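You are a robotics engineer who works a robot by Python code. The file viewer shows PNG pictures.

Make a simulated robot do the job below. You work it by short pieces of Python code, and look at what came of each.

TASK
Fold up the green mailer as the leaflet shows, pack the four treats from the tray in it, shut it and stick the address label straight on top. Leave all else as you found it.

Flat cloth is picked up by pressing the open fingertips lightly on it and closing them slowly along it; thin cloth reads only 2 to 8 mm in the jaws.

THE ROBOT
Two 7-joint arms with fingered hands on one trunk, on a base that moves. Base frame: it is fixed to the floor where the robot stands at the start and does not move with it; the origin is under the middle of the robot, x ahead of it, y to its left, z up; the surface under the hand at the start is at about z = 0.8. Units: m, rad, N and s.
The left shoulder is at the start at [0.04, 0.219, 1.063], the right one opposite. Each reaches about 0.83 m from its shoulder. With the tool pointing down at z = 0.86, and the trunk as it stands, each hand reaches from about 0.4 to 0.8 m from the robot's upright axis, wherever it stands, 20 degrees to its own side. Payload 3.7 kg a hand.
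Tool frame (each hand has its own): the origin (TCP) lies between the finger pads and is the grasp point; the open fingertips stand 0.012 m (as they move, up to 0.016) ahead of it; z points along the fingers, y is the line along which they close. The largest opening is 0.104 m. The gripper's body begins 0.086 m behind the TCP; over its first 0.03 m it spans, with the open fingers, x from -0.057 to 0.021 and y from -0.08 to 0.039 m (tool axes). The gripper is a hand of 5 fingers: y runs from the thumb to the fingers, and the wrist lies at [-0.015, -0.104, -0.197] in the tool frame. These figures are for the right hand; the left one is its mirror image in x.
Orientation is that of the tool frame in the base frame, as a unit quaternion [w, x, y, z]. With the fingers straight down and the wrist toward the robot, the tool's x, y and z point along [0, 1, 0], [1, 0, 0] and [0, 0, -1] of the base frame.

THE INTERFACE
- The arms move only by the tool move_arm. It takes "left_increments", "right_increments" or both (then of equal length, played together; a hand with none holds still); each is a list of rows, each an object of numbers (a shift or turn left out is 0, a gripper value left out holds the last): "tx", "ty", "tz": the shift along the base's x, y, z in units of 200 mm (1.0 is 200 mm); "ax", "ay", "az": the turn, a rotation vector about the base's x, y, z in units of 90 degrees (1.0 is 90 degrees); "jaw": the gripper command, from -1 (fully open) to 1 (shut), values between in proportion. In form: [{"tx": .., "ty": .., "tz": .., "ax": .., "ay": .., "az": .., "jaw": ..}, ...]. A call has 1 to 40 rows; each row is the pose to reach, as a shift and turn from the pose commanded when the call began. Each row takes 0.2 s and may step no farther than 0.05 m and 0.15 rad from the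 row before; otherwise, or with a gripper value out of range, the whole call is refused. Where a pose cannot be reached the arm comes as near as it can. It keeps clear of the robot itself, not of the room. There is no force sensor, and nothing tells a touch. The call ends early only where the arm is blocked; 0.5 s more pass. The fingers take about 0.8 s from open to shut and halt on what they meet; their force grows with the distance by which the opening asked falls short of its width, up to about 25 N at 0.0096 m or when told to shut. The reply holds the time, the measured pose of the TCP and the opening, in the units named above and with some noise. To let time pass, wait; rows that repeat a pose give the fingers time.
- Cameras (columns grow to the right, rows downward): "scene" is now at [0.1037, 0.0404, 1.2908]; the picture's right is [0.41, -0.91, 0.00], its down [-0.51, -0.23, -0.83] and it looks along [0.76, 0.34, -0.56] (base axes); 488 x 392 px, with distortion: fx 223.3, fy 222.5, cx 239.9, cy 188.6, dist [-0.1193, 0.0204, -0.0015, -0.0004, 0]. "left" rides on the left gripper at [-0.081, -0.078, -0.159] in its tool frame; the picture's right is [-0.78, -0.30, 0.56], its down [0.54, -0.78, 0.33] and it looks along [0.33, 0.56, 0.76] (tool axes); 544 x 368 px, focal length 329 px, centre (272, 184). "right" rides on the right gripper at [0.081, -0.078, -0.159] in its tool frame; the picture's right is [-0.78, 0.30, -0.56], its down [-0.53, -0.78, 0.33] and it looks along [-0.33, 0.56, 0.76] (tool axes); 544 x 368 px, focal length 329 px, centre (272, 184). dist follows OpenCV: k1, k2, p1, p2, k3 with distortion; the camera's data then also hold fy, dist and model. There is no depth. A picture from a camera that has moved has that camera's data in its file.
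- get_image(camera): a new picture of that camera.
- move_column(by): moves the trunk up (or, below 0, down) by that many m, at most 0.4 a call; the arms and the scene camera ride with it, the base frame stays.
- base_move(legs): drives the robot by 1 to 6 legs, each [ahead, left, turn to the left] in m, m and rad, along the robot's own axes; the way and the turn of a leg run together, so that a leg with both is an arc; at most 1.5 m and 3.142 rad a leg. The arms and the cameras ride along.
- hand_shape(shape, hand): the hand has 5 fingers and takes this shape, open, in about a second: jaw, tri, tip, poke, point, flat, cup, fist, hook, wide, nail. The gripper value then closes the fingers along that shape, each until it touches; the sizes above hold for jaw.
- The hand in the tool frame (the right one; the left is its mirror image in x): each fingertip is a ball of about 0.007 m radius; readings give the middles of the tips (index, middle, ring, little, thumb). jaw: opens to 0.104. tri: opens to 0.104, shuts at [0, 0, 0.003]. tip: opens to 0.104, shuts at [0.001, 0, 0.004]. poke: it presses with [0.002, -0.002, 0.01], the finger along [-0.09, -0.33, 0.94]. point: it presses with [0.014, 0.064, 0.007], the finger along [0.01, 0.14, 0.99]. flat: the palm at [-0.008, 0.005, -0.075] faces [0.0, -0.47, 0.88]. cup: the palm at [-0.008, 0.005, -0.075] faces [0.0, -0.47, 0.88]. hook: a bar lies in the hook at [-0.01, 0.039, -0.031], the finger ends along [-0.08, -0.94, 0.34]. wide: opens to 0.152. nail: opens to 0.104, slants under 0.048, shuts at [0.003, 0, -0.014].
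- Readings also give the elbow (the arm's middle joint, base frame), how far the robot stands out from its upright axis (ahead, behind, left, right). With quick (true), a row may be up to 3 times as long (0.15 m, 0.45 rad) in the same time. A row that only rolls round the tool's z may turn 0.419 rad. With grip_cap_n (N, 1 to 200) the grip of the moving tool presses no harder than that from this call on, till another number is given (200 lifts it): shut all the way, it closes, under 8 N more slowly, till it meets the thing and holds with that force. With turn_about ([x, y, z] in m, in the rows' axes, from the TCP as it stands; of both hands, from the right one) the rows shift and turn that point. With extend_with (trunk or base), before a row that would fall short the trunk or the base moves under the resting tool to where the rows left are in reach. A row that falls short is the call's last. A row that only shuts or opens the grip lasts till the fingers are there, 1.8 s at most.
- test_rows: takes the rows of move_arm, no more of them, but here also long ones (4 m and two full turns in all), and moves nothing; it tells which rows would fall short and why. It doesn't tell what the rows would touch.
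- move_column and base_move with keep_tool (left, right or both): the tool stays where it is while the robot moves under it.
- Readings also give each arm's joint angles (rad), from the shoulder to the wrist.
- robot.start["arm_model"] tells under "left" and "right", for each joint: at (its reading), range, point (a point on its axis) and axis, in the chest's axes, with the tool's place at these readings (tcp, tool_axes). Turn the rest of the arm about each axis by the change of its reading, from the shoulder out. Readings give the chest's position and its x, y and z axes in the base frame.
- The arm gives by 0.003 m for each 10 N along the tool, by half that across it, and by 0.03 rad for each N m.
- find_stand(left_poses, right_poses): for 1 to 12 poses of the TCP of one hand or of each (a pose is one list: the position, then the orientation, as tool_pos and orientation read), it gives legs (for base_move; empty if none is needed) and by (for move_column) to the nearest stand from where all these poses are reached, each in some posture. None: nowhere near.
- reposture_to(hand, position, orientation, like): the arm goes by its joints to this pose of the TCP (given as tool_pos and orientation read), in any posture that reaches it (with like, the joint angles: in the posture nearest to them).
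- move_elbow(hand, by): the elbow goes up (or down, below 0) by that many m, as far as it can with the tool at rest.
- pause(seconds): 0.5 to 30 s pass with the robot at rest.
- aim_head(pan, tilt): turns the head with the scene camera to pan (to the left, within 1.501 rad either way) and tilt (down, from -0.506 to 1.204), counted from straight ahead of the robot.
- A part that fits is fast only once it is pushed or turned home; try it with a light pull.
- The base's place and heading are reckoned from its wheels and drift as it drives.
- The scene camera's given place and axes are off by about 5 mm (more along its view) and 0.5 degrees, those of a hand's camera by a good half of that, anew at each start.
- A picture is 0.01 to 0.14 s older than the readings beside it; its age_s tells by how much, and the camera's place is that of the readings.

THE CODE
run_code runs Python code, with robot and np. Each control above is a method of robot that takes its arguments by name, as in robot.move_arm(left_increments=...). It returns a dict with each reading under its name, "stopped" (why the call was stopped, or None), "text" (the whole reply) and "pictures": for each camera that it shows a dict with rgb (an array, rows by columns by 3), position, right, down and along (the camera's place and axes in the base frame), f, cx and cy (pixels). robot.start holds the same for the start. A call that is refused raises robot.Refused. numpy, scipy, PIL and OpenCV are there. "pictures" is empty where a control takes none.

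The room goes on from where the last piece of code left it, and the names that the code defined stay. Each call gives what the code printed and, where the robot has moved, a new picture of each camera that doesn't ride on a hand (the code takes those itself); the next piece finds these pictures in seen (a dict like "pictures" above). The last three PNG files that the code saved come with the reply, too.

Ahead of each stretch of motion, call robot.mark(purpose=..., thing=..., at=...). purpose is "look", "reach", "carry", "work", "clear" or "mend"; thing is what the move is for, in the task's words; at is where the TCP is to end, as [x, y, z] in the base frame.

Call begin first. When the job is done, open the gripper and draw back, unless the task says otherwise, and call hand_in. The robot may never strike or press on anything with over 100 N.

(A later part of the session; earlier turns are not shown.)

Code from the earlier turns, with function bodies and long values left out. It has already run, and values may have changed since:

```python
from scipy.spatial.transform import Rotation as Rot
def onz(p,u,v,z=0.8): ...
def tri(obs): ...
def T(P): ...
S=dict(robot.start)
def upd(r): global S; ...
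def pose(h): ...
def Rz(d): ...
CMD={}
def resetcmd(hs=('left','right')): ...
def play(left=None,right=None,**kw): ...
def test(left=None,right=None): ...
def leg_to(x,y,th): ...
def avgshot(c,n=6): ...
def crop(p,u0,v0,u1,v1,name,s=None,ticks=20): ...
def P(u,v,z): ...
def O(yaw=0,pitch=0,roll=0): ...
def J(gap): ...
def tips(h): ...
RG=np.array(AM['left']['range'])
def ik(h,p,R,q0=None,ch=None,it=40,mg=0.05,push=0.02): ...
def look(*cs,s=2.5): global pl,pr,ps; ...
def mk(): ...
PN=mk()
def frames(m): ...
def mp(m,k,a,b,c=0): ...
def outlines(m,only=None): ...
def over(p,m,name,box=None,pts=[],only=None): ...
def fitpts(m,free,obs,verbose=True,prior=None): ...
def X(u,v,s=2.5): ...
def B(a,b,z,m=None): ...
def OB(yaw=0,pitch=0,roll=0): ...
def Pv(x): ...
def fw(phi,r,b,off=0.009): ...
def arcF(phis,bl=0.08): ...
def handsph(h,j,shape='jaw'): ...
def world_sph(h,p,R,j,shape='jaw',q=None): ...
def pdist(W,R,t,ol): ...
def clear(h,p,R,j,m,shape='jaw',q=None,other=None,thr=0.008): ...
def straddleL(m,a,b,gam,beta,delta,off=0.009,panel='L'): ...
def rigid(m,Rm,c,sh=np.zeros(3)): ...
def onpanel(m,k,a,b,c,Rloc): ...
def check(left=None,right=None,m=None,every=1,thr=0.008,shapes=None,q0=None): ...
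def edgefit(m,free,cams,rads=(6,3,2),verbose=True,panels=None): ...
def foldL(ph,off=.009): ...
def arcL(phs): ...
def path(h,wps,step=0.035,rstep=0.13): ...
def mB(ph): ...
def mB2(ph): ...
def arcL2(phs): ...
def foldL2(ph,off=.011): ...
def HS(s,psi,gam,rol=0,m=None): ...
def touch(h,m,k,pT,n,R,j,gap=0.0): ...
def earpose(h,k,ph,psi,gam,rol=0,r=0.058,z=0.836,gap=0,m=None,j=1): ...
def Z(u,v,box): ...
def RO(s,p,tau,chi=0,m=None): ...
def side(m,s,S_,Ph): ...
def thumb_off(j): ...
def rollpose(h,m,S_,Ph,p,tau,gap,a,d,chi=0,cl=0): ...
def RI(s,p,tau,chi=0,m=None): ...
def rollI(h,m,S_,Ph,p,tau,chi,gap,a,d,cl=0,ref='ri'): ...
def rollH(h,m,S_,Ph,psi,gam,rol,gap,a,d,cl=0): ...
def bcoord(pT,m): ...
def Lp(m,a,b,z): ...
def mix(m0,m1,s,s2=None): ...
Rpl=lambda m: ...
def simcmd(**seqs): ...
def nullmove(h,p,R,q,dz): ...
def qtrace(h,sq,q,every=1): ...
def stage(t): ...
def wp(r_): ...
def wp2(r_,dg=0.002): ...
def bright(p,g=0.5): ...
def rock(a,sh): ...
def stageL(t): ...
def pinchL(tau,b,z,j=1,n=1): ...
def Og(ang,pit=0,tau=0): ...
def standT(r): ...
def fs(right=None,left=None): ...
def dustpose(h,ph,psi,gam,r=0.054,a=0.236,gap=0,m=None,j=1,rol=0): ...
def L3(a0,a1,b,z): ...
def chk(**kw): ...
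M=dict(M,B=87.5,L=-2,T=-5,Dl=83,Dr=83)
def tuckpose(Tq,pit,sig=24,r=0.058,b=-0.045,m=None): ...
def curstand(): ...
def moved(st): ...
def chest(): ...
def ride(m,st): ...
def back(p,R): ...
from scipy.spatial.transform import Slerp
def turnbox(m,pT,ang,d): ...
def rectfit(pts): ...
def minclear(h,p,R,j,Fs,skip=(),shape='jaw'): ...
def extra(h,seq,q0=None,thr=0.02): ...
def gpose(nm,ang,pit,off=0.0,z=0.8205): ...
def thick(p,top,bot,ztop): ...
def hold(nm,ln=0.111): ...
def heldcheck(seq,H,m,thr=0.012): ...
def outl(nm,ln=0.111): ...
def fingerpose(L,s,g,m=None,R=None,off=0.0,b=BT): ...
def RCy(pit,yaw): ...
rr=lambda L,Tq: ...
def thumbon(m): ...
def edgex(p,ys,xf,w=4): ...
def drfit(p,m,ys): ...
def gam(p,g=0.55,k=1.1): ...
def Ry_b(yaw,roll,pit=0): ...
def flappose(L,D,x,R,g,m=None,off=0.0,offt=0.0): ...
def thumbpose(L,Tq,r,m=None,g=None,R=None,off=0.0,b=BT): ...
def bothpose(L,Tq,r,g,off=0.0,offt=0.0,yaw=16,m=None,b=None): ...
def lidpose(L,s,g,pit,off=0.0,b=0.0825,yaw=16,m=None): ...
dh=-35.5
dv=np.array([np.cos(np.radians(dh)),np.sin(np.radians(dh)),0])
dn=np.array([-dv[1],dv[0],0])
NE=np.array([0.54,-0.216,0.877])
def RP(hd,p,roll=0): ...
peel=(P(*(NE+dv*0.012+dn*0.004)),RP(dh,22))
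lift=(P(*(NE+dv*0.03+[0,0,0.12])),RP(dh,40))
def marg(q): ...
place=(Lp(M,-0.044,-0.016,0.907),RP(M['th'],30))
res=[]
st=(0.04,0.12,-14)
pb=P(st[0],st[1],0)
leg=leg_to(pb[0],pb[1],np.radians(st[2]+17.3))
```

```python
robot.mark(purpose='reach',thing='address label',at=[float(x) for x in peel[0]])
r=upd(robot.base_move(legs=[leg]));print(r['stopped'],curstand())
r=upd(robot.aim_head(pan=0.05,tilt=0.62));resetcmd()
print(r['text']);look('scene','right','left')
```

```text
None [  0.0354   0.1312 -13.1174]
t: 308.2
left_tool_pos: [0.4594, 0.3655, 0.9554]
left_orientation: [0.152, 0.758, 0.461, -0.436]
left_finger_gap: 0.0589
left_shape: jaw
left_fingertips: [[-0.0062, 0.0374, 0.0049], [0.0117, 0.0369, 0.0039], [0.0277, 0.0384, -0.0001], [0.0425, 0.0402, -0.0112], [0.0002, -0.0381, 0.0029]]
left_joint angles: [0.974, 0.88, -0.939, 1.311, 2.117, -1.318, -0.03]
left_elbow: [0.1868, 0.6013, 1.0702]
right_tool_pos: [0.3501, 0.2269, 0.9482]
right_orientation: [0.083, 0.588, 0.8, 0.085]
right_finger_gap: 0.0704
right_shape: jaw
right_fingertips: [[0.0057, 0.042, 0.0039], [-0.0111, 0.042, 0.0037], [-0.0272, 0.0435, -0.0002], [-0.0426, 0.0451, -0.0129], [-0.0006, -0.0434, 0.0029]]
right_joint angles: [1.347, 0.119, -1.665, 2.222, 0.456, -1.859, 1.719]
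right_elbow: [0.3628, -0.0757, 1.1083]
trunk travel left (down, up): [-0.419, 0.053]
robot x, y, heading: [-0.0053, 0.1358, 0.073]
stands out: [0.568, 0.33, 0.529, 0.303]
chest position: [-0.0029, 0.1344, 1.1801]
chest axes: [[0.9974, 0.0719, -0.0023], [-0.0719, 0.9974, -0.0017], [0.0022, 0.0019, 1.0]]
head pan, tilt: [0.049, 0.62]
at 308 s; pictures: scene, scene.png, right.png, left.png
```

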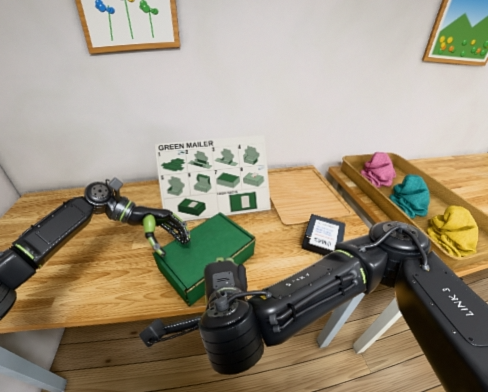

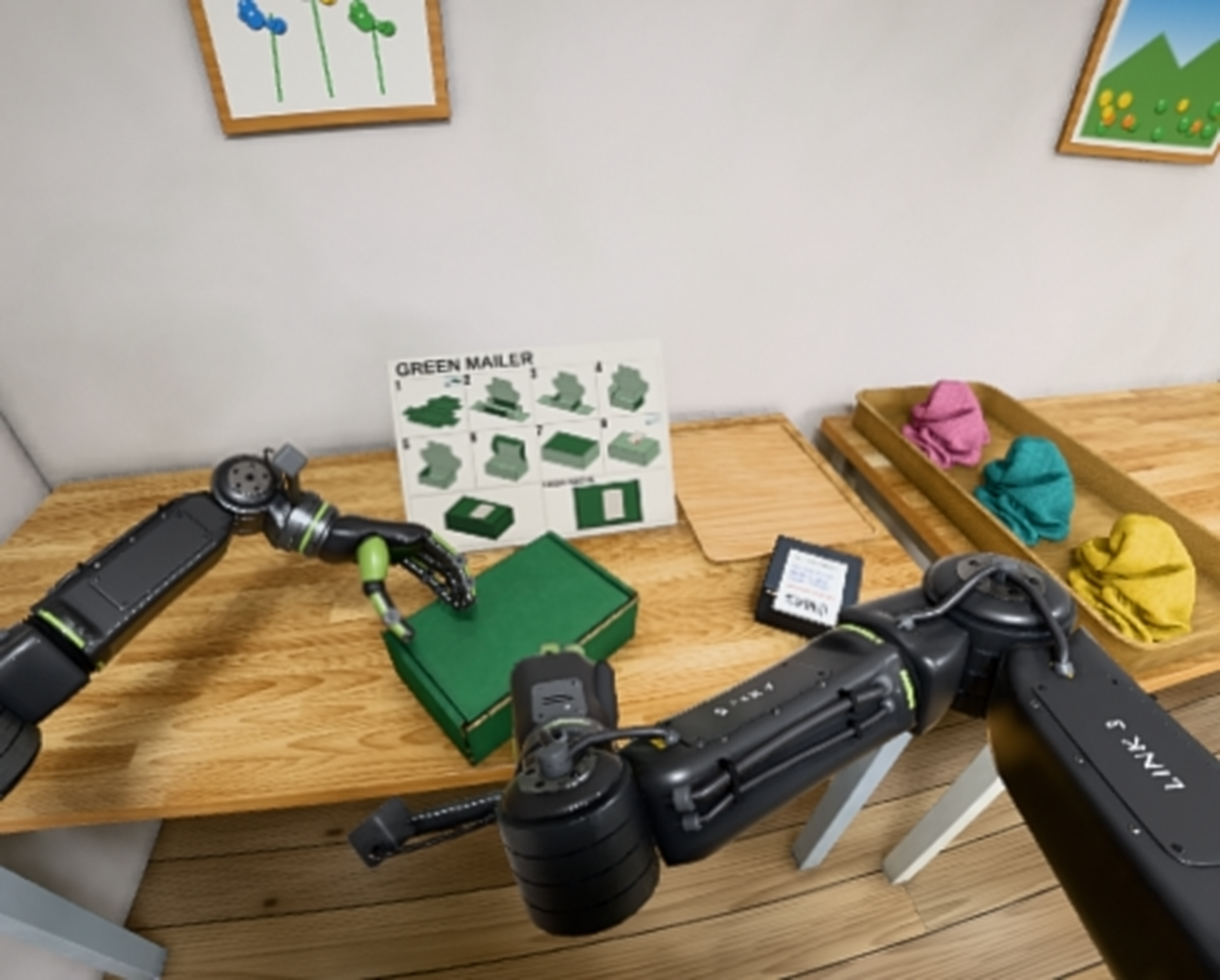

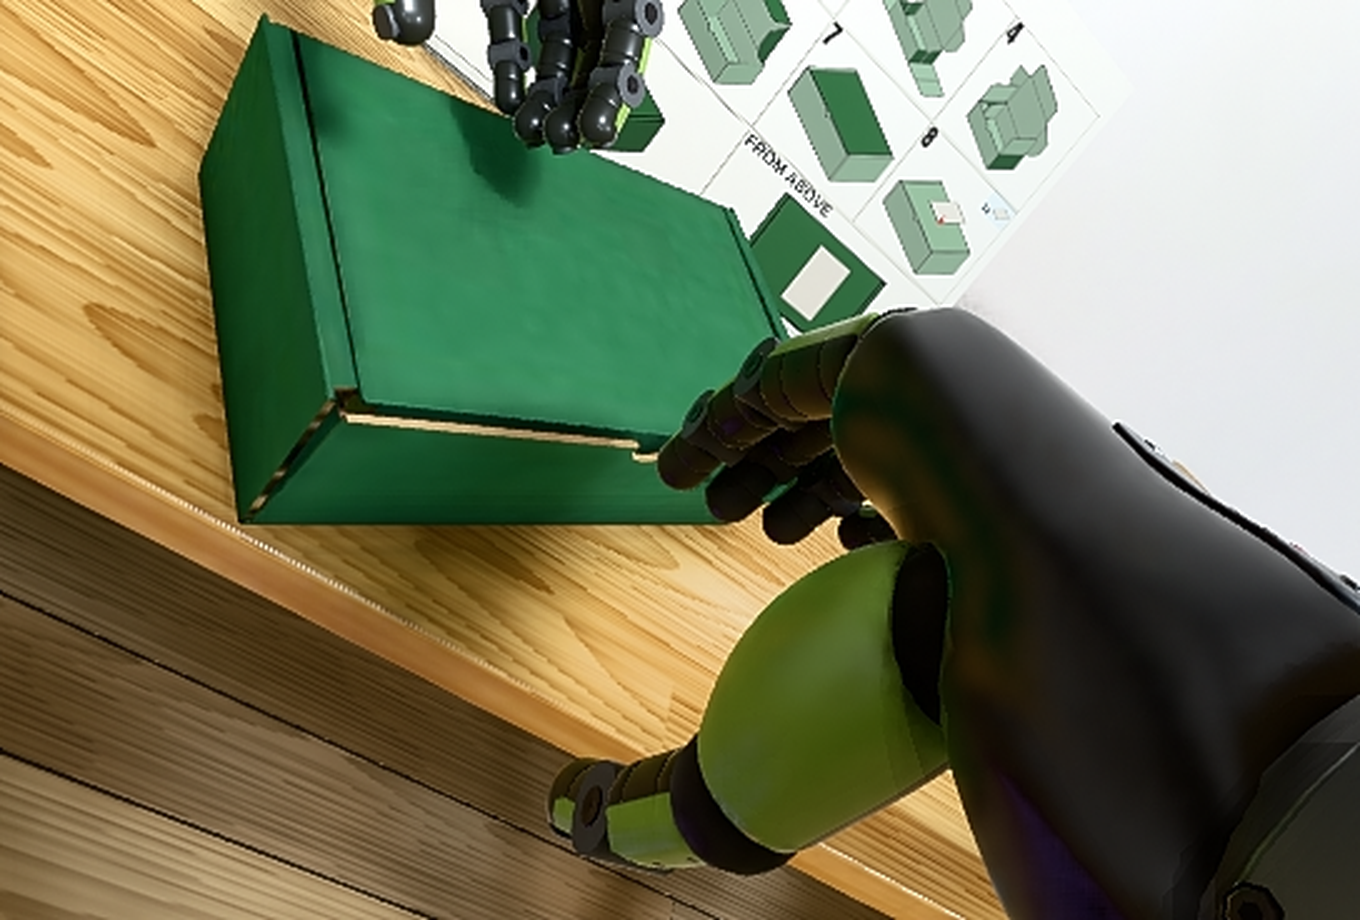

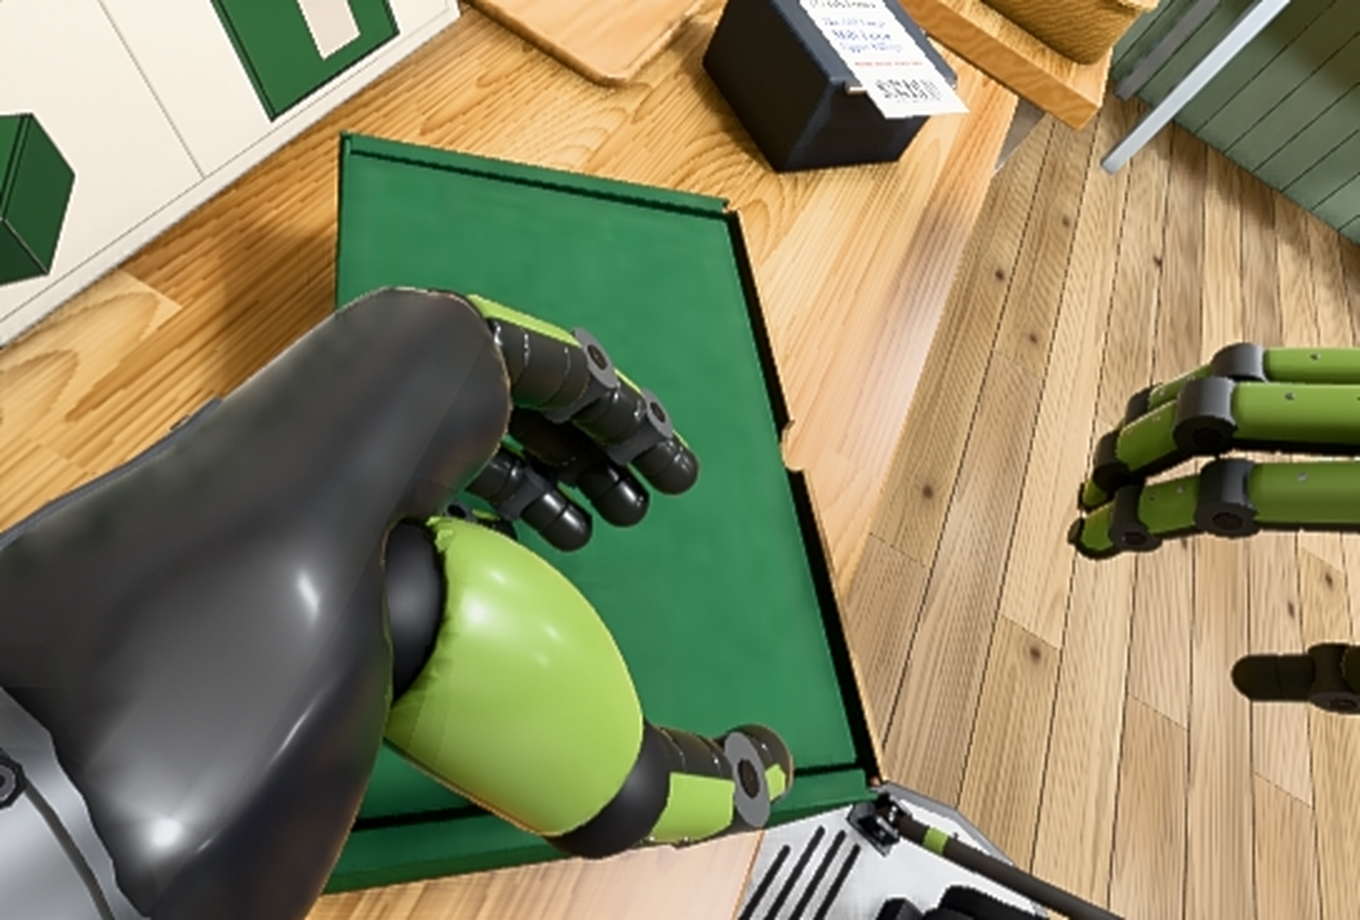

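```python
print(PN)
pl=avgshot('left',10);pr=avgshot('right',10);ps=avgshot('scene',12)
crop(gam(pl,0.7,1.0),270,0,400,80,'a',ticks=10);crop(gam(ps,0.7,1.0),290,200,360,262,'b',ticks=10);crop(gam(pr,1.5,1.0),290,40,420,140,'c',ticks=10)
```

```text
{'base': (None, None, None, [(-0.081, -0.129), (-0.081, 0.129), (0.081, 0.129), (0.081, -0.129)]), 'F': ('base', (-0.081, 0), (-1, 0), [(-0.081, -0.1255), (-0.1643, -0.1255), (-0.1643, -0.011), (-0.157, -0.007), (-0.155, 0), (-0.157, 0.007), (-0.1643, 0.011), (-0.1643, 0.1255), (-0.081, 0.1255)]), 'B': ('base', (0.081, 0), (1, 0), [(0.081, -0.1255), (0.1655, -0.1255), (0.1655, 0.1255), (0.081, 0.1255)]), 'L': ('B', (0.1655, 0), (1, 0), [(0.1655, -0.1165), (0.323, -0.1165), (0.323, 0.1165), (0.1655, 0.1165)]), 'T': ('L', (0.323, 0), (1, 0), [(0.323, -0.111), (0.38, -0.111), (0.393, -0.106), (0.399, -0.093), (0.399, 0.093), (0.393, 0.106), (0.38, 0.111), (0.323, 0.111)]), 'EFl': ('F', (0, 0.1255), (0, 1), [(-0.085, 0.1255), (-0.162, 0.1255), (-0.159, 0.179), (-0.146, 0.202), (-0.085, 0.202)]), 'EBl': ('B', (0, 0.1255), (0, 1), [(0.085, 0.1255), (0.162, 0.1255), (0.159, 0.179), (0.146, 0.202), (0.085, 0.202)]), 'Sl': ('base', (0, 0.129), (0, 1), [(-0.083, 0.129), (-0.083, 0.213), (0.083, 0.213), (0.083, 0.129)]), 'Rl': ('Sl', (0, 0.213), (0, 1), [(-0.078, 0.213), (-0.078, 0.219), (0.078, 0.219), (0.078, 0.213)]), 'Il': ('Rl', (0, 0.219), (0, 1), [(-0.078, 0.219), (-0.075, 0.2988), (0.075, 0.2988), (0.078, 0.219)]), 'Dl': ('L', (0, 0.1165), (0, 1), [(0.167, 0.1165), (0.172, 0.137), (0.186, 0.157), (0.21, 0.176), (0.236, 0.19), (0.292, 0.19), (0.317, 0.1165)]), 'EFr': ('F', (0, -0.1255), (0, -1), [(-0.085, -0.1255), (-0.162, -0.1255), (-0.159, -0.179), (-0.146, -0.202), (-0.085, -0.202)]), 'EBr': ('B', (0, -0.1255), (0, -1), [(0.085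, -0.1255), (0.162, -0.1255), (0.159, -0.179), (0.146, -0.202), (0.085, -0.202)]), 'Sr': ('base', (0, -0.129), (0, -1), [(-0.083, -0.129), (-0.083, -0.213), (0.083, -0.213), (0.083, -0.129)]), 'Rr': ('Sr', (0, -0.213), (0, -1), [(-0.078, -0.213), (-0.078, -0.219), (0.078, -0.219), (0.078, -0.213)]), 'Ir': ('Rr', (0, -0.219), (0, -1), [(-0.078, -0.219), (-0.075, -0.2988), (0.075, -0.2988), (0.078, -0.219)]), 'Dr': ('L', (0, -0.1165), (0, -1), [(0.167, -0.1165), (0.172, -0.137), (0.186, -0.157), (0.21, -0.176), (0.236, -0.19), (0.292, -0.19), (0.317, -0.1165)])}
at 308 s; pictures: a.png, b.png, c.png
```

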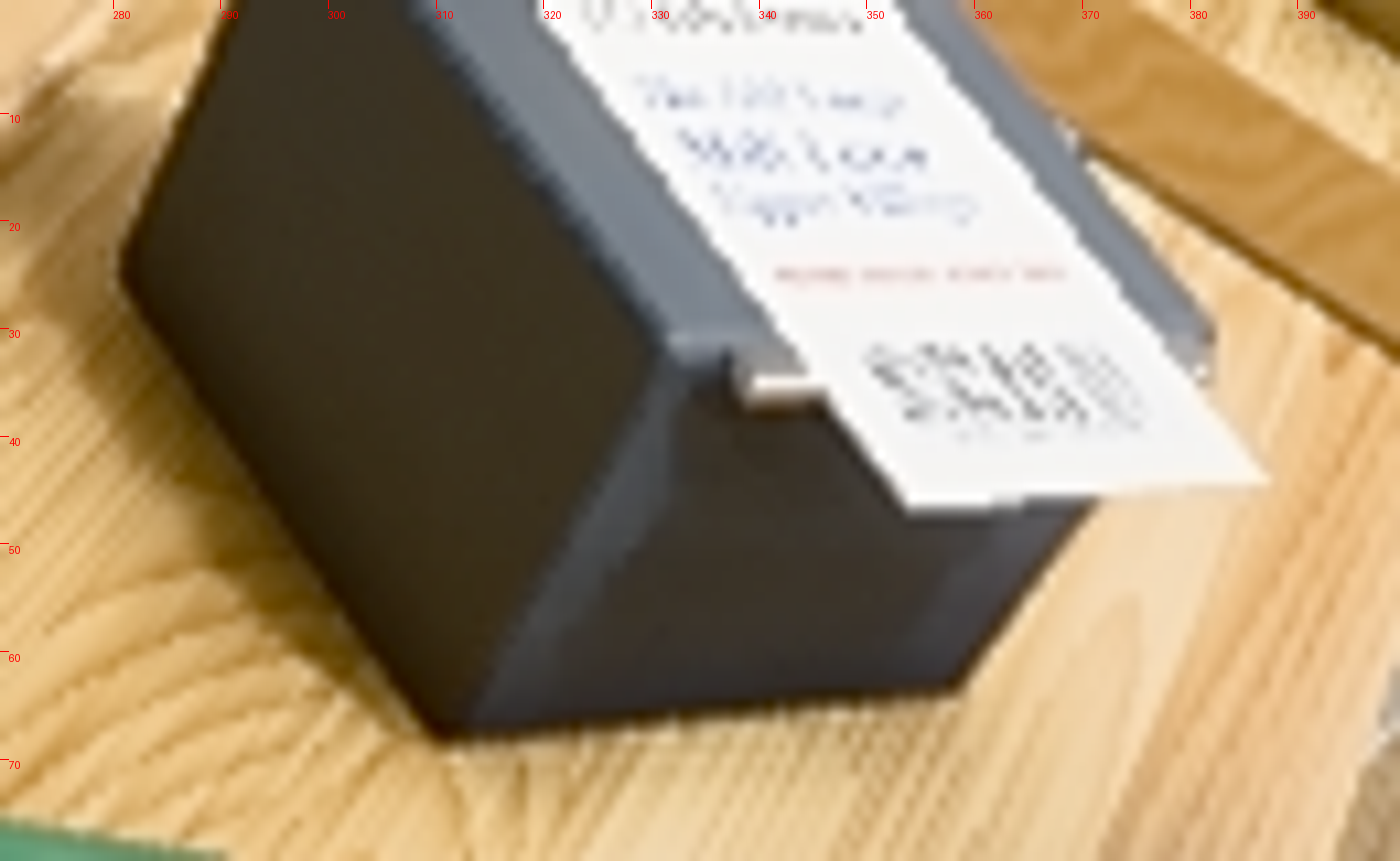

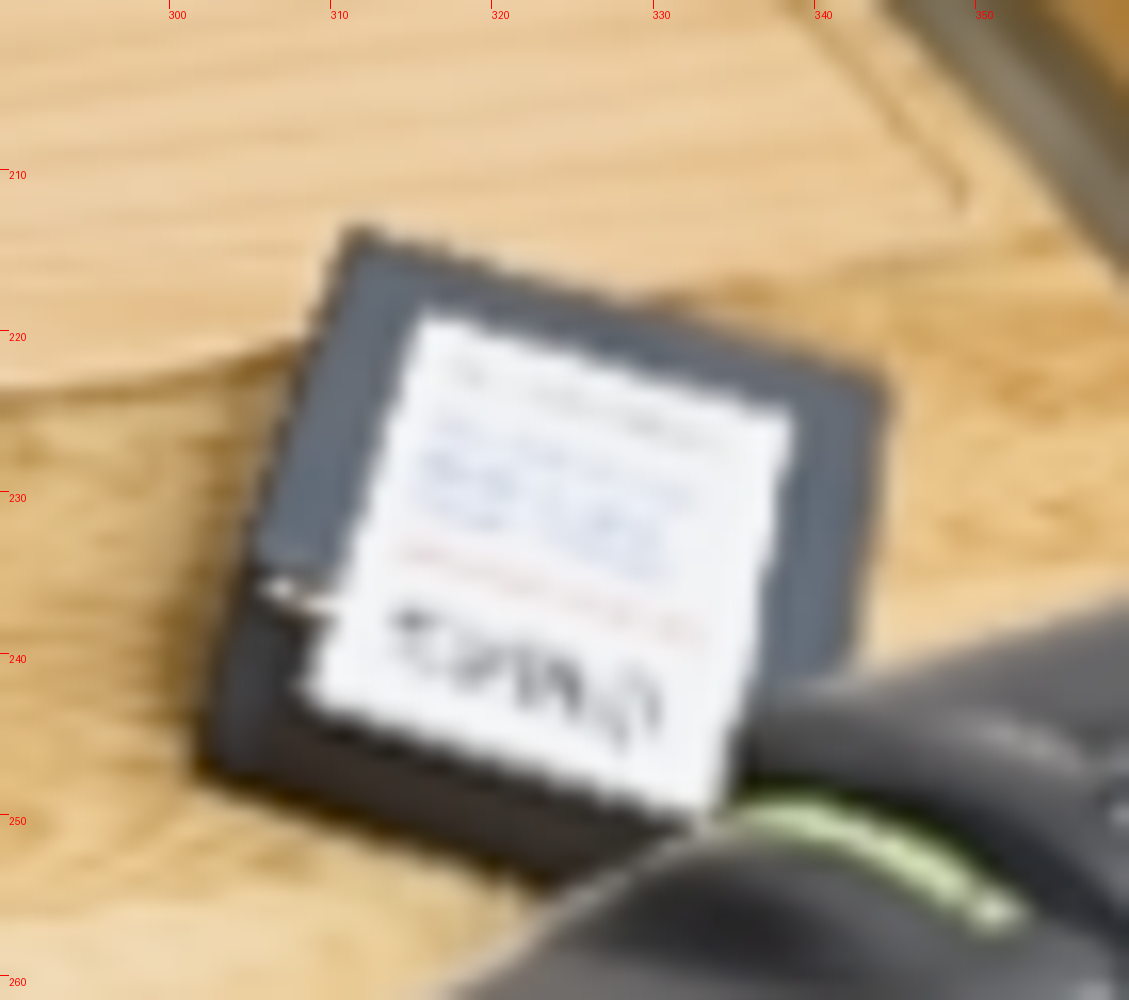

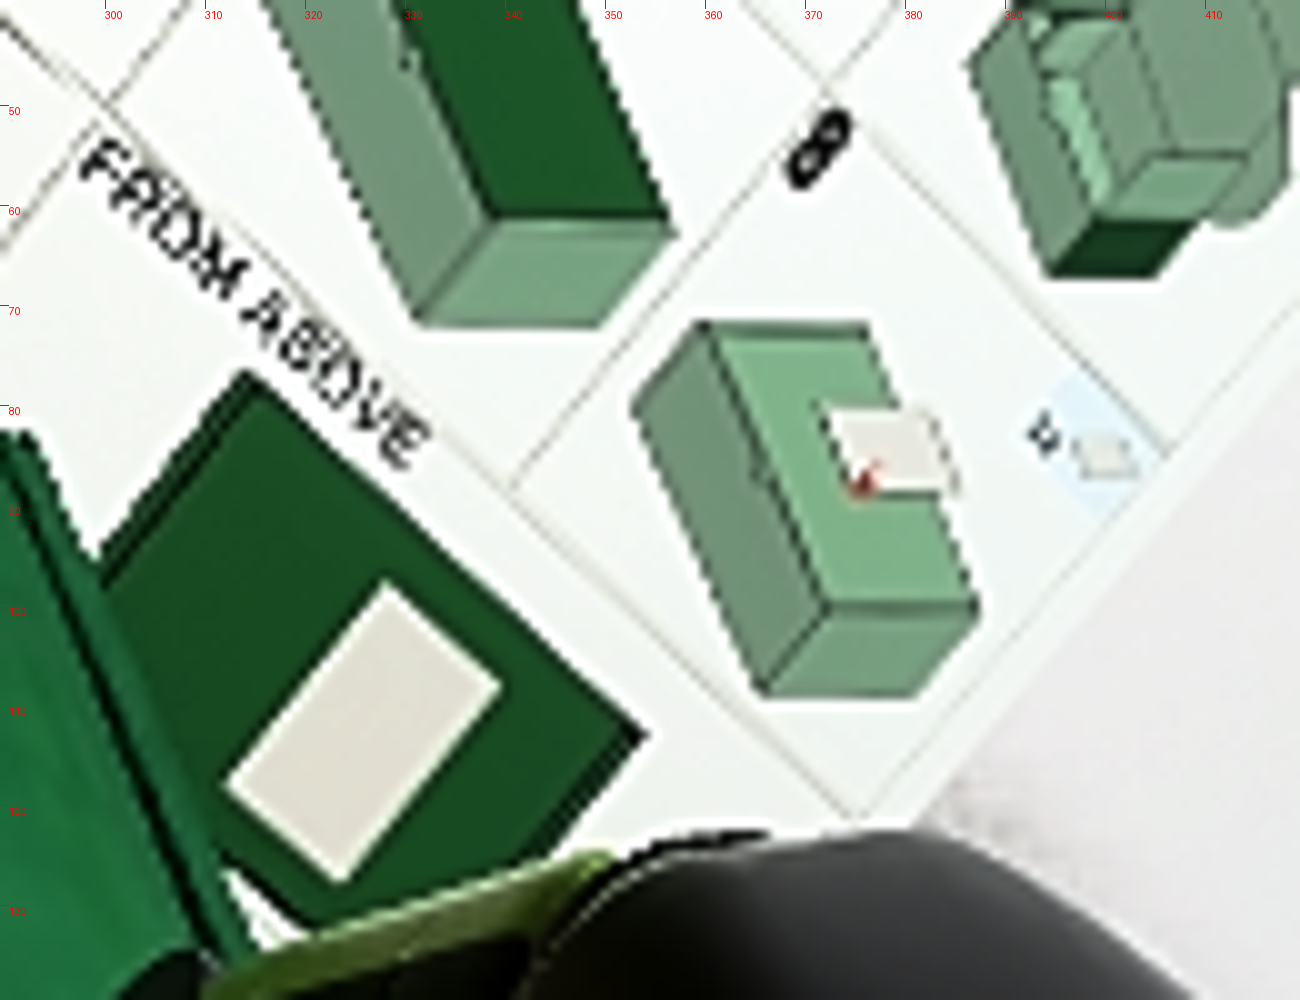

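```python
ba=(270,0,400,80);bb=(290,200,360,262)
for nm,a,b in[('NL',(908,515),(303,700)),('NR',(1274,483),(718,822)),('disp foot NL',(440,745),(192,770)),('disp top NL',(665,345),(255,555))]:
    Xp,e=tri([(pl,*Z(*a,ba)),(ps,*Z(*b,bb))]);print(nm,np.round(T(Xp),4),e)
for nm,b in[('FL',(424,310)),('FR',(797,412)),('NL',(303,700)),('NR',(718,822))]:print(nm,np.round(T(onz(ps,*Z(*b,bb),0.877)),4))
for nm,a in[('NL',(908,515)),('NR',(1274,483)),('L',(535,0)),('R',(900,0))]:print(nm,[np.round(T(onz(pl,*Z(*a,ba),z)),4) for z in(.872,.877)])
for nm,a in[('fNL',(440,745)),('fNR',(962,692)),('fFL',(118,275))]:print(nm,np.round(T(onz(pl,*Z(*a,ba),.8)),4))
obs=[(pl,'Sr',0.083,-0.213,*X(342,131)),(pl,'Sr',-0.083,-0.213,*X(727,199)),(pl,'F',-0.1643,0.1255,*X(880,782)),(pl,'F',-0.1643,-0.1255,*X(738,212)),(pl,'F',-0.1643,0.011,*X(802,470)),
(pr,'Sl',0.083,0.213,*X(265,15)),(pr,'Sl',-0.083,0.213,*X(333,402)),(pr,'Sl',-0.083,0.129,*X(240,522)),(pr,'Sl',0.083,0.129,*X(199,178)),(pr,'Sr',0.083,-0.213,*X(733,208)),(pr,'F',-0.1643,0.011,*X(637,444))]
M2=fitpts(M,['u','v','th','z'],obs)
over(pl,M2,'a',only=['L','F','Sl','Sr']);over(pr,M2,'b',only=['L','F','Sl','Sr']);over(ps,M2,'c',box=(140,200,270,320),only=['L','F','Sl','Sr'])
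```

```text
NL [ 0.558  -0.1722  0.875 ] [array([-0. , -0.2]), array([-0. ,  0.1])]
NR [ 0.5136 -0.2367  0.8758] [array([-0. , -0.4]), array([-0. ,  0.2])]
disp foot NL [ 0.5987 -0.1787  0.803 ] [array([-0.1, -1. ]), array([-0.1,  0.5])]
disp top NL [ 0.5984 -0.1799  0.8719] [array([0., 0.]), array([ 0., -0.])]
FL [ 0.6542 -0.2417  0.877 ]
FR [ 0.6097 -0.3068  0.877 ]
NL [ 0.5568 -0.1714  0.877 ]
NR [ 0.5134 -0.2364  0.877 ]
NL [array([ 0.5577, -0.1776,  0.872 ]), array([ 0.558, -0.168,  0.877])]
NR [array([ 0.5124, -0.244 ,  0.872 ]), array([ 0.5137, -0.2331,  0.877 ])]
L [array([ 0.6433, -0.2424,  0.872 ]), array([ 0.642 , -0.2315,  0.877 ])]
R [array([ 0.5996, -0.3099,  0.872 ]), array([ 0.5991, -0.2977,  0.877 ])]
fNL [ 0.5979 -0.1809  0.8   ]
fNR [ 0.5296 -0.2764  0.8   ]
fFL [ 0.6843 -0.2415  0.8   ]
{'u': 0.5978, 'v': 0.1371, 'th': 34.7421, 'z': 0.7999} [-0.7  0.2  0.6  0.4  0.  -1.5 -0.3 -1.4 -0.  -1.3  0.1  0.4 -1.6 -0.9 -1.   1.8  0.2 -1.3  0.2  0.8 -0.3  0.3]
at 308 s; pictures: a.png, b.png, c.png
```

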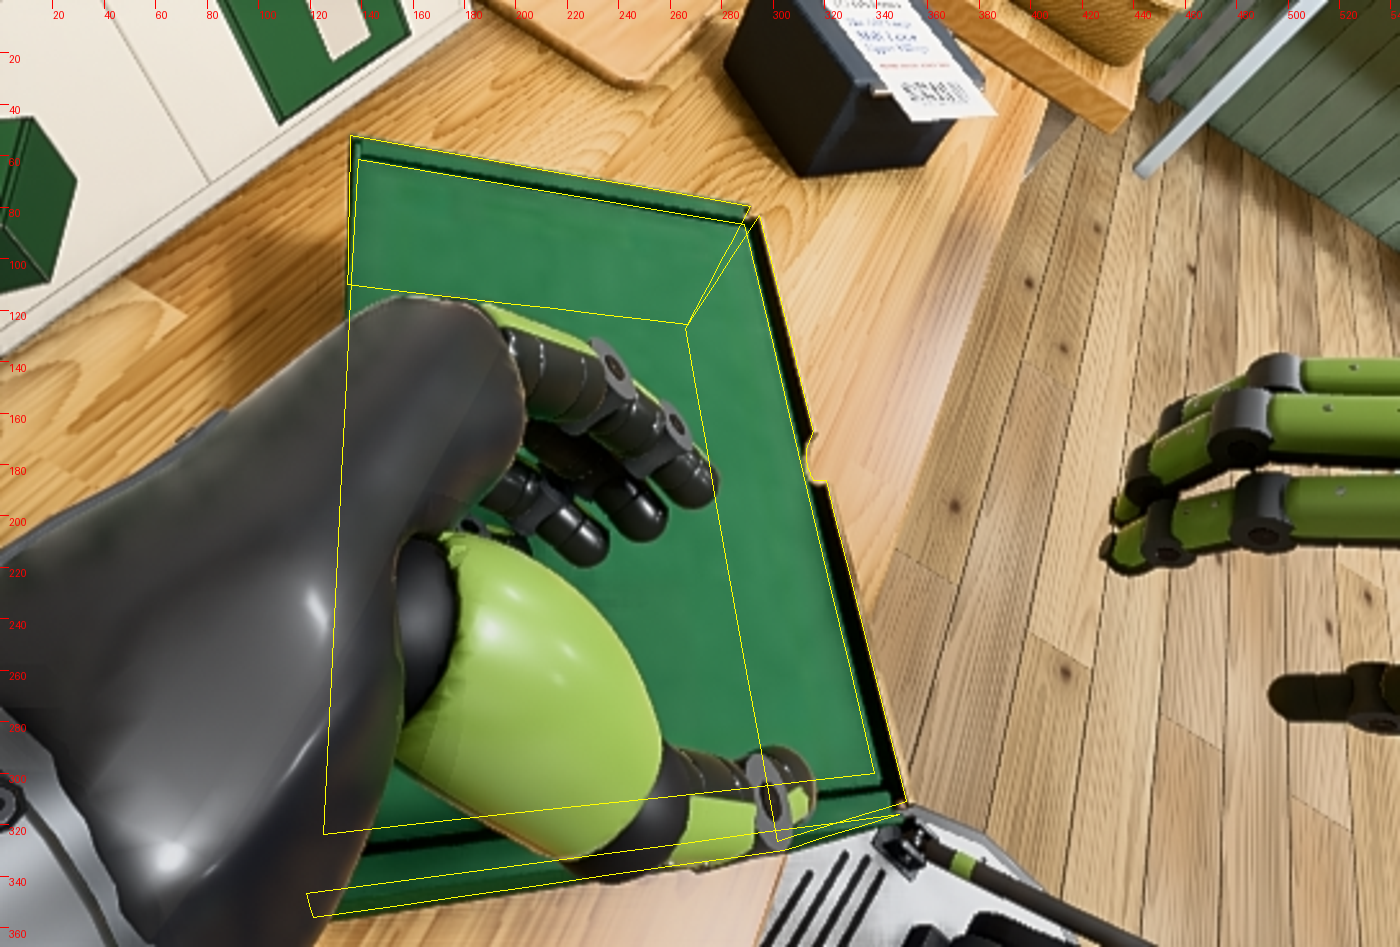

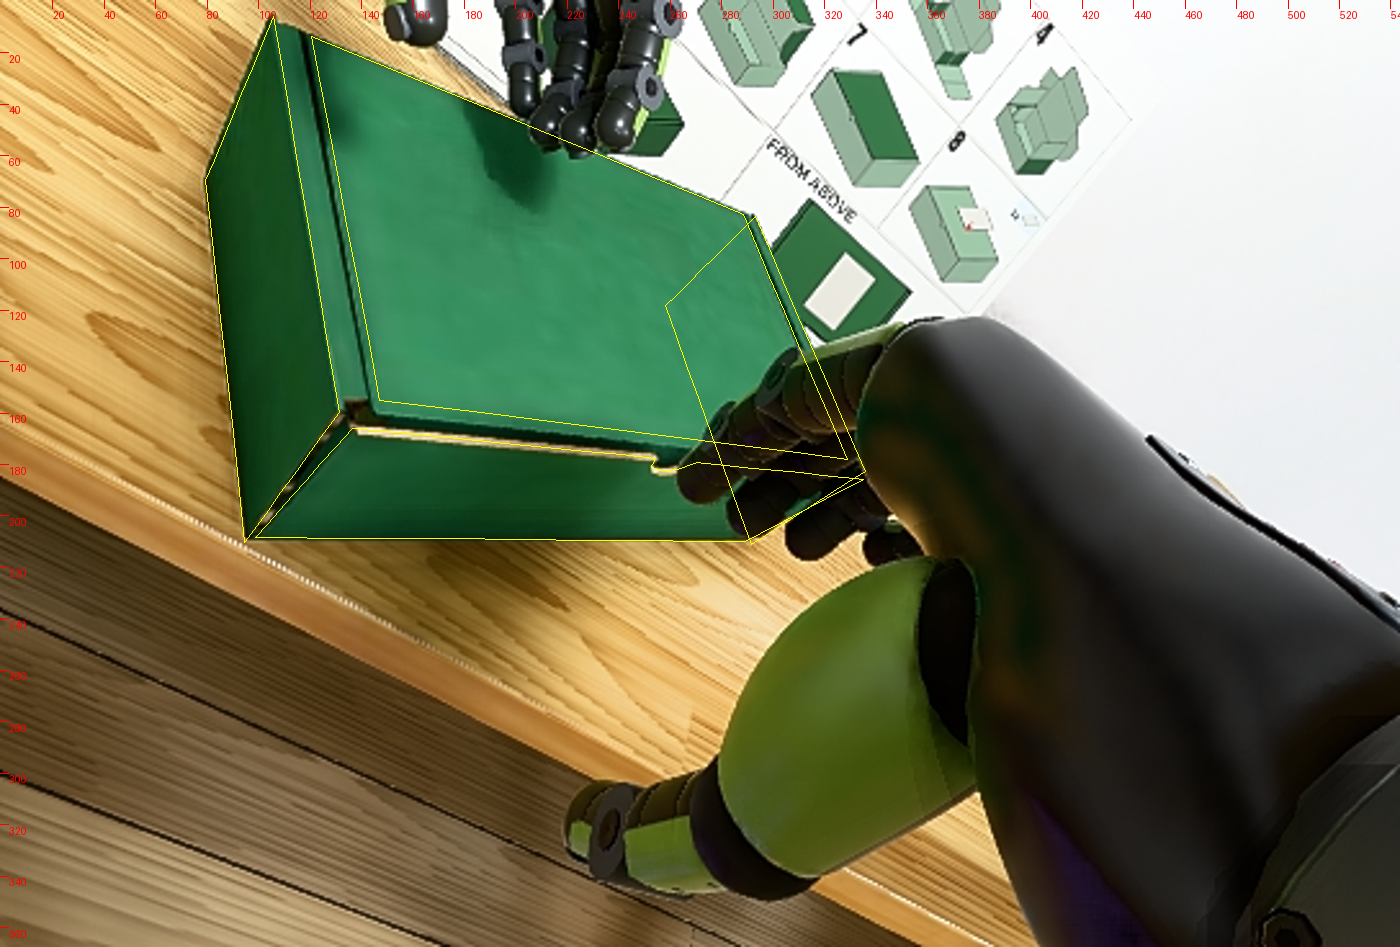

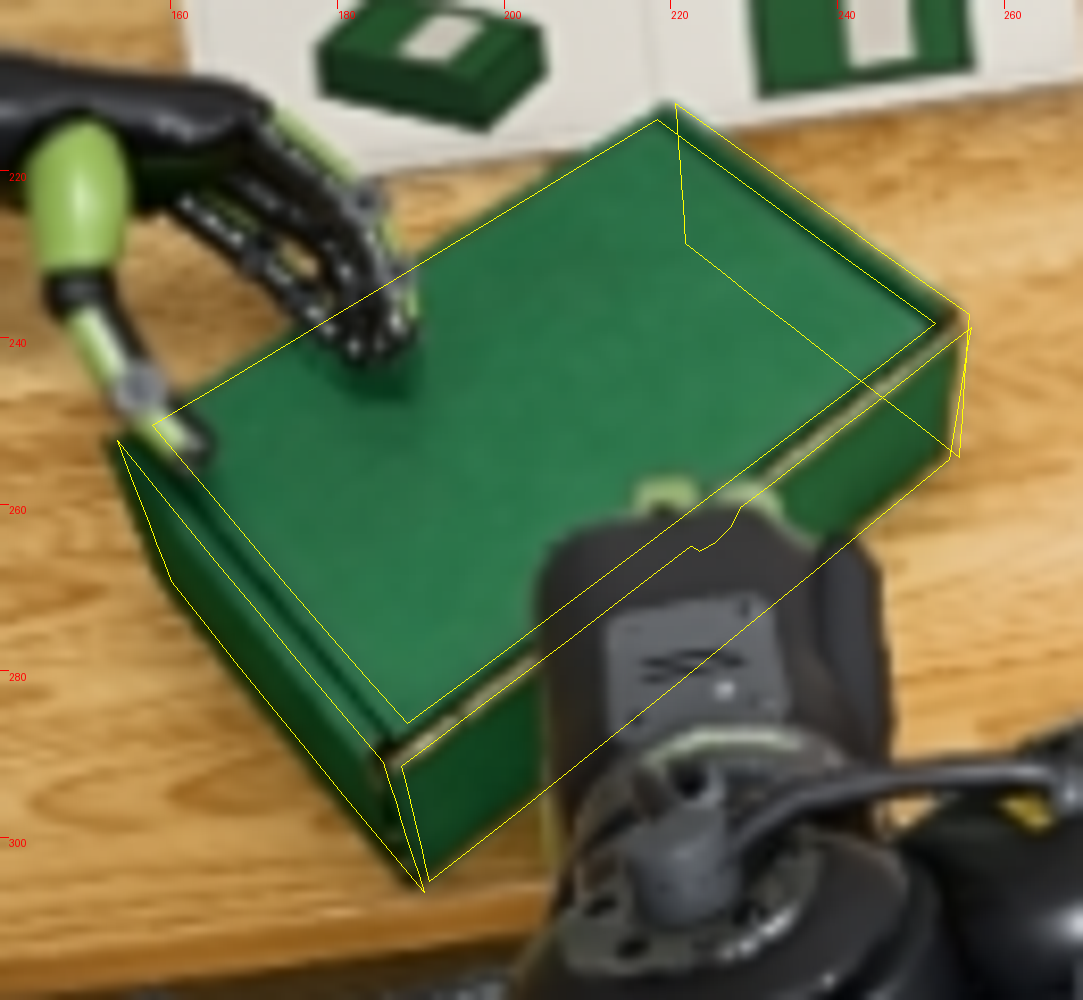

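```python
M=dict(M2,z=0.801)
NE=np.array([0.5357,-0.2044,0.8752]);DISP=dict(c=(NE+dv*(0.031+0.056))[:2],ang=-35.5,hl=0.056,hw=0.059,top=0.875)
G0=NE+dv*0.014+dn*0.002
Rpe=RP(dh,16)
p0=T(CMD['right']['p']);R0_=CMD['right']['R']
pre=G0-dv*0.045+[0,0,0.001]
def bez(p0,p1,p2,n):return [(1-s)**2*p0+2*s*(1-s)*p1+s*s*p2 for s in np.linspace(0,1,n+1)[1:]]
n=12;sl=Slerp([0,1],Rot.from_matrix([R0_,Rpe]))
pts=bez(p0,np.array([0.42,-0.11,0.90]),pre,n)
seq=[(P(*pts[i]),sl((i+1)/n).as_matrix(),J(0.07+(0.036-0.07)*(i+1)/n)) for i in range(n)]
print([round(float(np.linalg.norm(b[0]-a[0])),3) for a,b in zip(seq,seq[1:])],np.linalg.norm(Rot.from_matrix(Rpe@R0_.T).as_rotvec())/n)
seq2=seq+[(P(*(pre+(G0-pre)*s)),Rpe,J(0.036)) for s in(.5,1)]+[(P(*G0),Rpe,J(0))]
Q=check(right=seq2,m=M,thr=0.025);extra('right',seq2);test(right=seq2)
```

```text
[0.035, 0.033, 0.031, 0.03, 0.028, 0.026, 0.025, 0.023, 0.022, 0.021, 0.02] 0.09993726962403597
r 1 [0.41  0.042 0.933]  [ 1.37  0.26 -1.87  2.32  0.22 -1.9   1.82] 
r 2 [0.415 0.01  0.926]  [ 1.37  0.32 -1.97  2.34  0.08 -1.93  1.87] 
r 3 [ 0.422 -0.019  0.919]  [ 1.36  0.37 -2.06  2.33 -0.06 -1.95  1.9 ] 
r 4 [ 0.43  -0.047  0.912]  [ 1.3   0.44 -2.09  2.29 -0.22 -1.96  1.88] 
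r 5 [ 0.438 -0.073  0.906]  [ 1.23  0.5  -2.09  2.24 -0.38 -1.95  1.87] 
r 6 [ 0.448 -0.097  0.9  ]  [ 1.19  0.54 -2.11  2.17 -0.5  -1.95  1.89] 
r 7 [ 0.459 -0.119  0.895]  [ 1.14  0.56 -2.1   2.08 -0.6  -1.95  1.92] 
r 8 [ 0.47  -0.138  0.89 ]  [ 1.09  0.57 -2.08  1.97 -0.69 -1.94  1.95] 
r 9 [ 0.483 -0.156  0.885]  [ 1.04  0.56 -2.04  1.85 -0.76 -1.94  1.99] 
r 10 [ 0.497 -0.171  0.88 ]  [ 0.98  0.54 -1.99  1.72 -0.83 -1.94  2.03] 
r 11 [ 0.512 -0.185  0.876]  [ 0.93  0.5  -1.93  1.56 -0.88 -1.93  2.09] 
r 12 [ 0.53  -0.198  0.876]   table:cam_ 21,cam__ 24
r 13 [ 0.548 -0.211  0.875]   table:cam_ 20,wr__ 22,cam__ 23
r 14 [ 0.548 -0.211  0.875]  [ 0.92  0.51 -1.83  1.43 -0.89 -1.78  2.13] table:cam_ 20,wr__ 22,cam__ 23
  disp 13 th 13
  disp 14 ix 6
every row is in reach
right fingertips at the last pose, as now bent (base frame): [[0.602, -0.038, 0.914], [0.596, -0.054, 0.914], [0.588, -0.068, 0.916], [0.572, -0.079, 0.921], [0.577, -0.036, 0.832]]
at 308 s; pictures: scene
```

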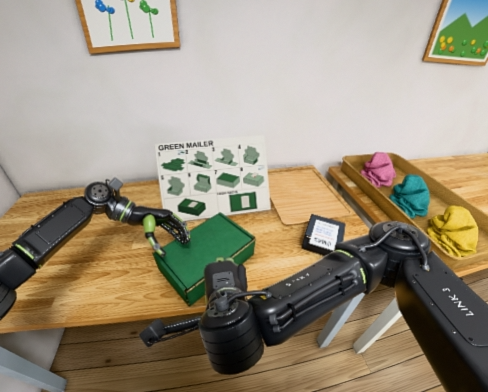

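```python
def mk(mid,ctrl,n=12):
    sl=Slerp([0,0.5,1],Rot.from_matrix([R0_,mid,Rpe]));pts=bez(p0,np.array(ctrl),pre,n)
    return [(P(*pts[i]),sl((i+1)/n).as_matrix(),J(0.07+(0.036-0.07)*(i+1)/n)) for i in range(n)]
for mid,ctrl in[(RP(-8,38),(0.44,-0.11,0.90)),(RP(-12,36),(0.46,-0.11,0.91)),(RP(-15,35),(0.47,-0.11,0.91))]:
    seq=mk(mid,ctrl);q=np.array(S['right_joint angles']);o=[]
    for p,R,j in seq:q,e=ik('right',p,R,q);o.append(round(float(q[5]),2))
    print(o,max(np.linalg.norm(Rot.from_matrix(b[1]@a[1].T).as_rotvec()) for a,b in zip(seq,seq[1:])))
    check(right=seq,m=M,thr=0.025)
```

```text
[-1.84, -1.82, -1.81, -1.79, -1.77, -1.75, -1.79, -1.82, -1.85, -1.88, -1.91, -1.92] 0.11391126175173832
r 10 [ 0.5   -0.171  0.88 ]  [ 0.97  0.55 -1.98  1.7  -0.87 -1.91  2.06] 
r 11 [ 0.512 -0.185  0.876]  [ 0.92  0.51 -1.92  1.56 -0.9  -1.92  2.08] 
[-1.85, -1.84, -1.84, -1.84, -1.84, -1.84, -1.86, -1.87, -1.89, -1.9, -1.92, -1.93] 0.1220609080797034
r 8 [ 0.485 -0.138  0.893]  [ 1.09  0.57 -2.1   1.9  -0.78 -1.89  2.04] 
r 9 [ 0.494 -0.156  0.888]  [ 1.04  0.56 -2.05  1.8  -0.82 -1.9   2.06] 
r 10 [ 0.503 -0.171  0.882]  [ 0.98  0.54 -1.99  1.69 -0.85 -1.92  2.07] 
r 11 [ 0.512 -0.185  0.876]  [ 0.93  0.5  -1.93  1.56 -0.89 -1.93  2.08] 
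[-1.85, -1.86, -1.87, -1.88, -1.89, -1.9, -1.9, -1.91, -1.91, -1.92, -1.93, -1.93] 0.1272772929504107
r 4 [ 0.454 -0.047  0.917]  [ 1.29  0.46 -2.16  2.21 -0.44 -1.89  1.98] 
r 5 [ 0.463 -0.073  0.911]  [ 1.24  0.5  -2.19  2.12 -0.6  -1.9   2.03] 
r 6 [ 0.472 -0.097  0.905]  [ 1.19  0.53 -2.17  2.05 -0.66 -1.9   2.03] 
r 7 [ 0.481 -0.119  0.899]  [ 1.14  0.54 -2.13  1.97 -0.71 -1.91  2.04] 
r 8 [ 0.489 -0.138  0.893]  [ 1.09  0.55 -2.09  1.88 -0.76 -1.91  2.05] 
r 9 [ 0.497 -0.156  0.888]  [ 1.04  0.55 -2.04  1.78 -0.8  -1.92  2.06] 
r 10 [ 0.505 -0.171  0.882]  [ 0.99  0.53 -1.99  1.68 -0.84 -1.93  2.07] 
r 11 [ 0.512 -0.185  0.876]  [ 0.94  0.5  -1.94  1.56 -0.88 -1.93  2.09]
at 308 s; pictures: none, as the robot has not moved
```

```python
seq=mk(RP(-8,38),(0.44,-0.11,0.90))
robot.mark(purpose='reach',thing='address label',at=[float(x) for x in P(*G0)])
play(right=seq);look('scene','right','left');print(np.round(tips('right'),4))
```

```text
right T [ 0.5112 -0.1854  0.876 ] err mm [-0.4 -0.6 -0.2] rot [-0.1 -0.2 -0.2] gap 0.0358 q [ 0.76  0.54 -1.69  1.56 -1.07 -1.8   2.  ] elb [ 0.18 -0.28  0.98]
    index [ 0.5249 -0.1858  0.8995] thumb [ 0.5084 -0.1831  0.851 ] tool [0.0077, 0.0257, 0.0045] [0.0002, -0.025, 0.0033]
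[[ 0.5249 -0.1858  0.8995]
 [ 0.5137 -0.2007  0.8981]
 [ 0.5004 -0.2123  0.9011]
 [ 0.483  -0.2175  0.906 ]
 [ 0.5084 -0.1831  0.851 ]]
at 311 s; pictures: scene, scene.png, right.png, left.png
```

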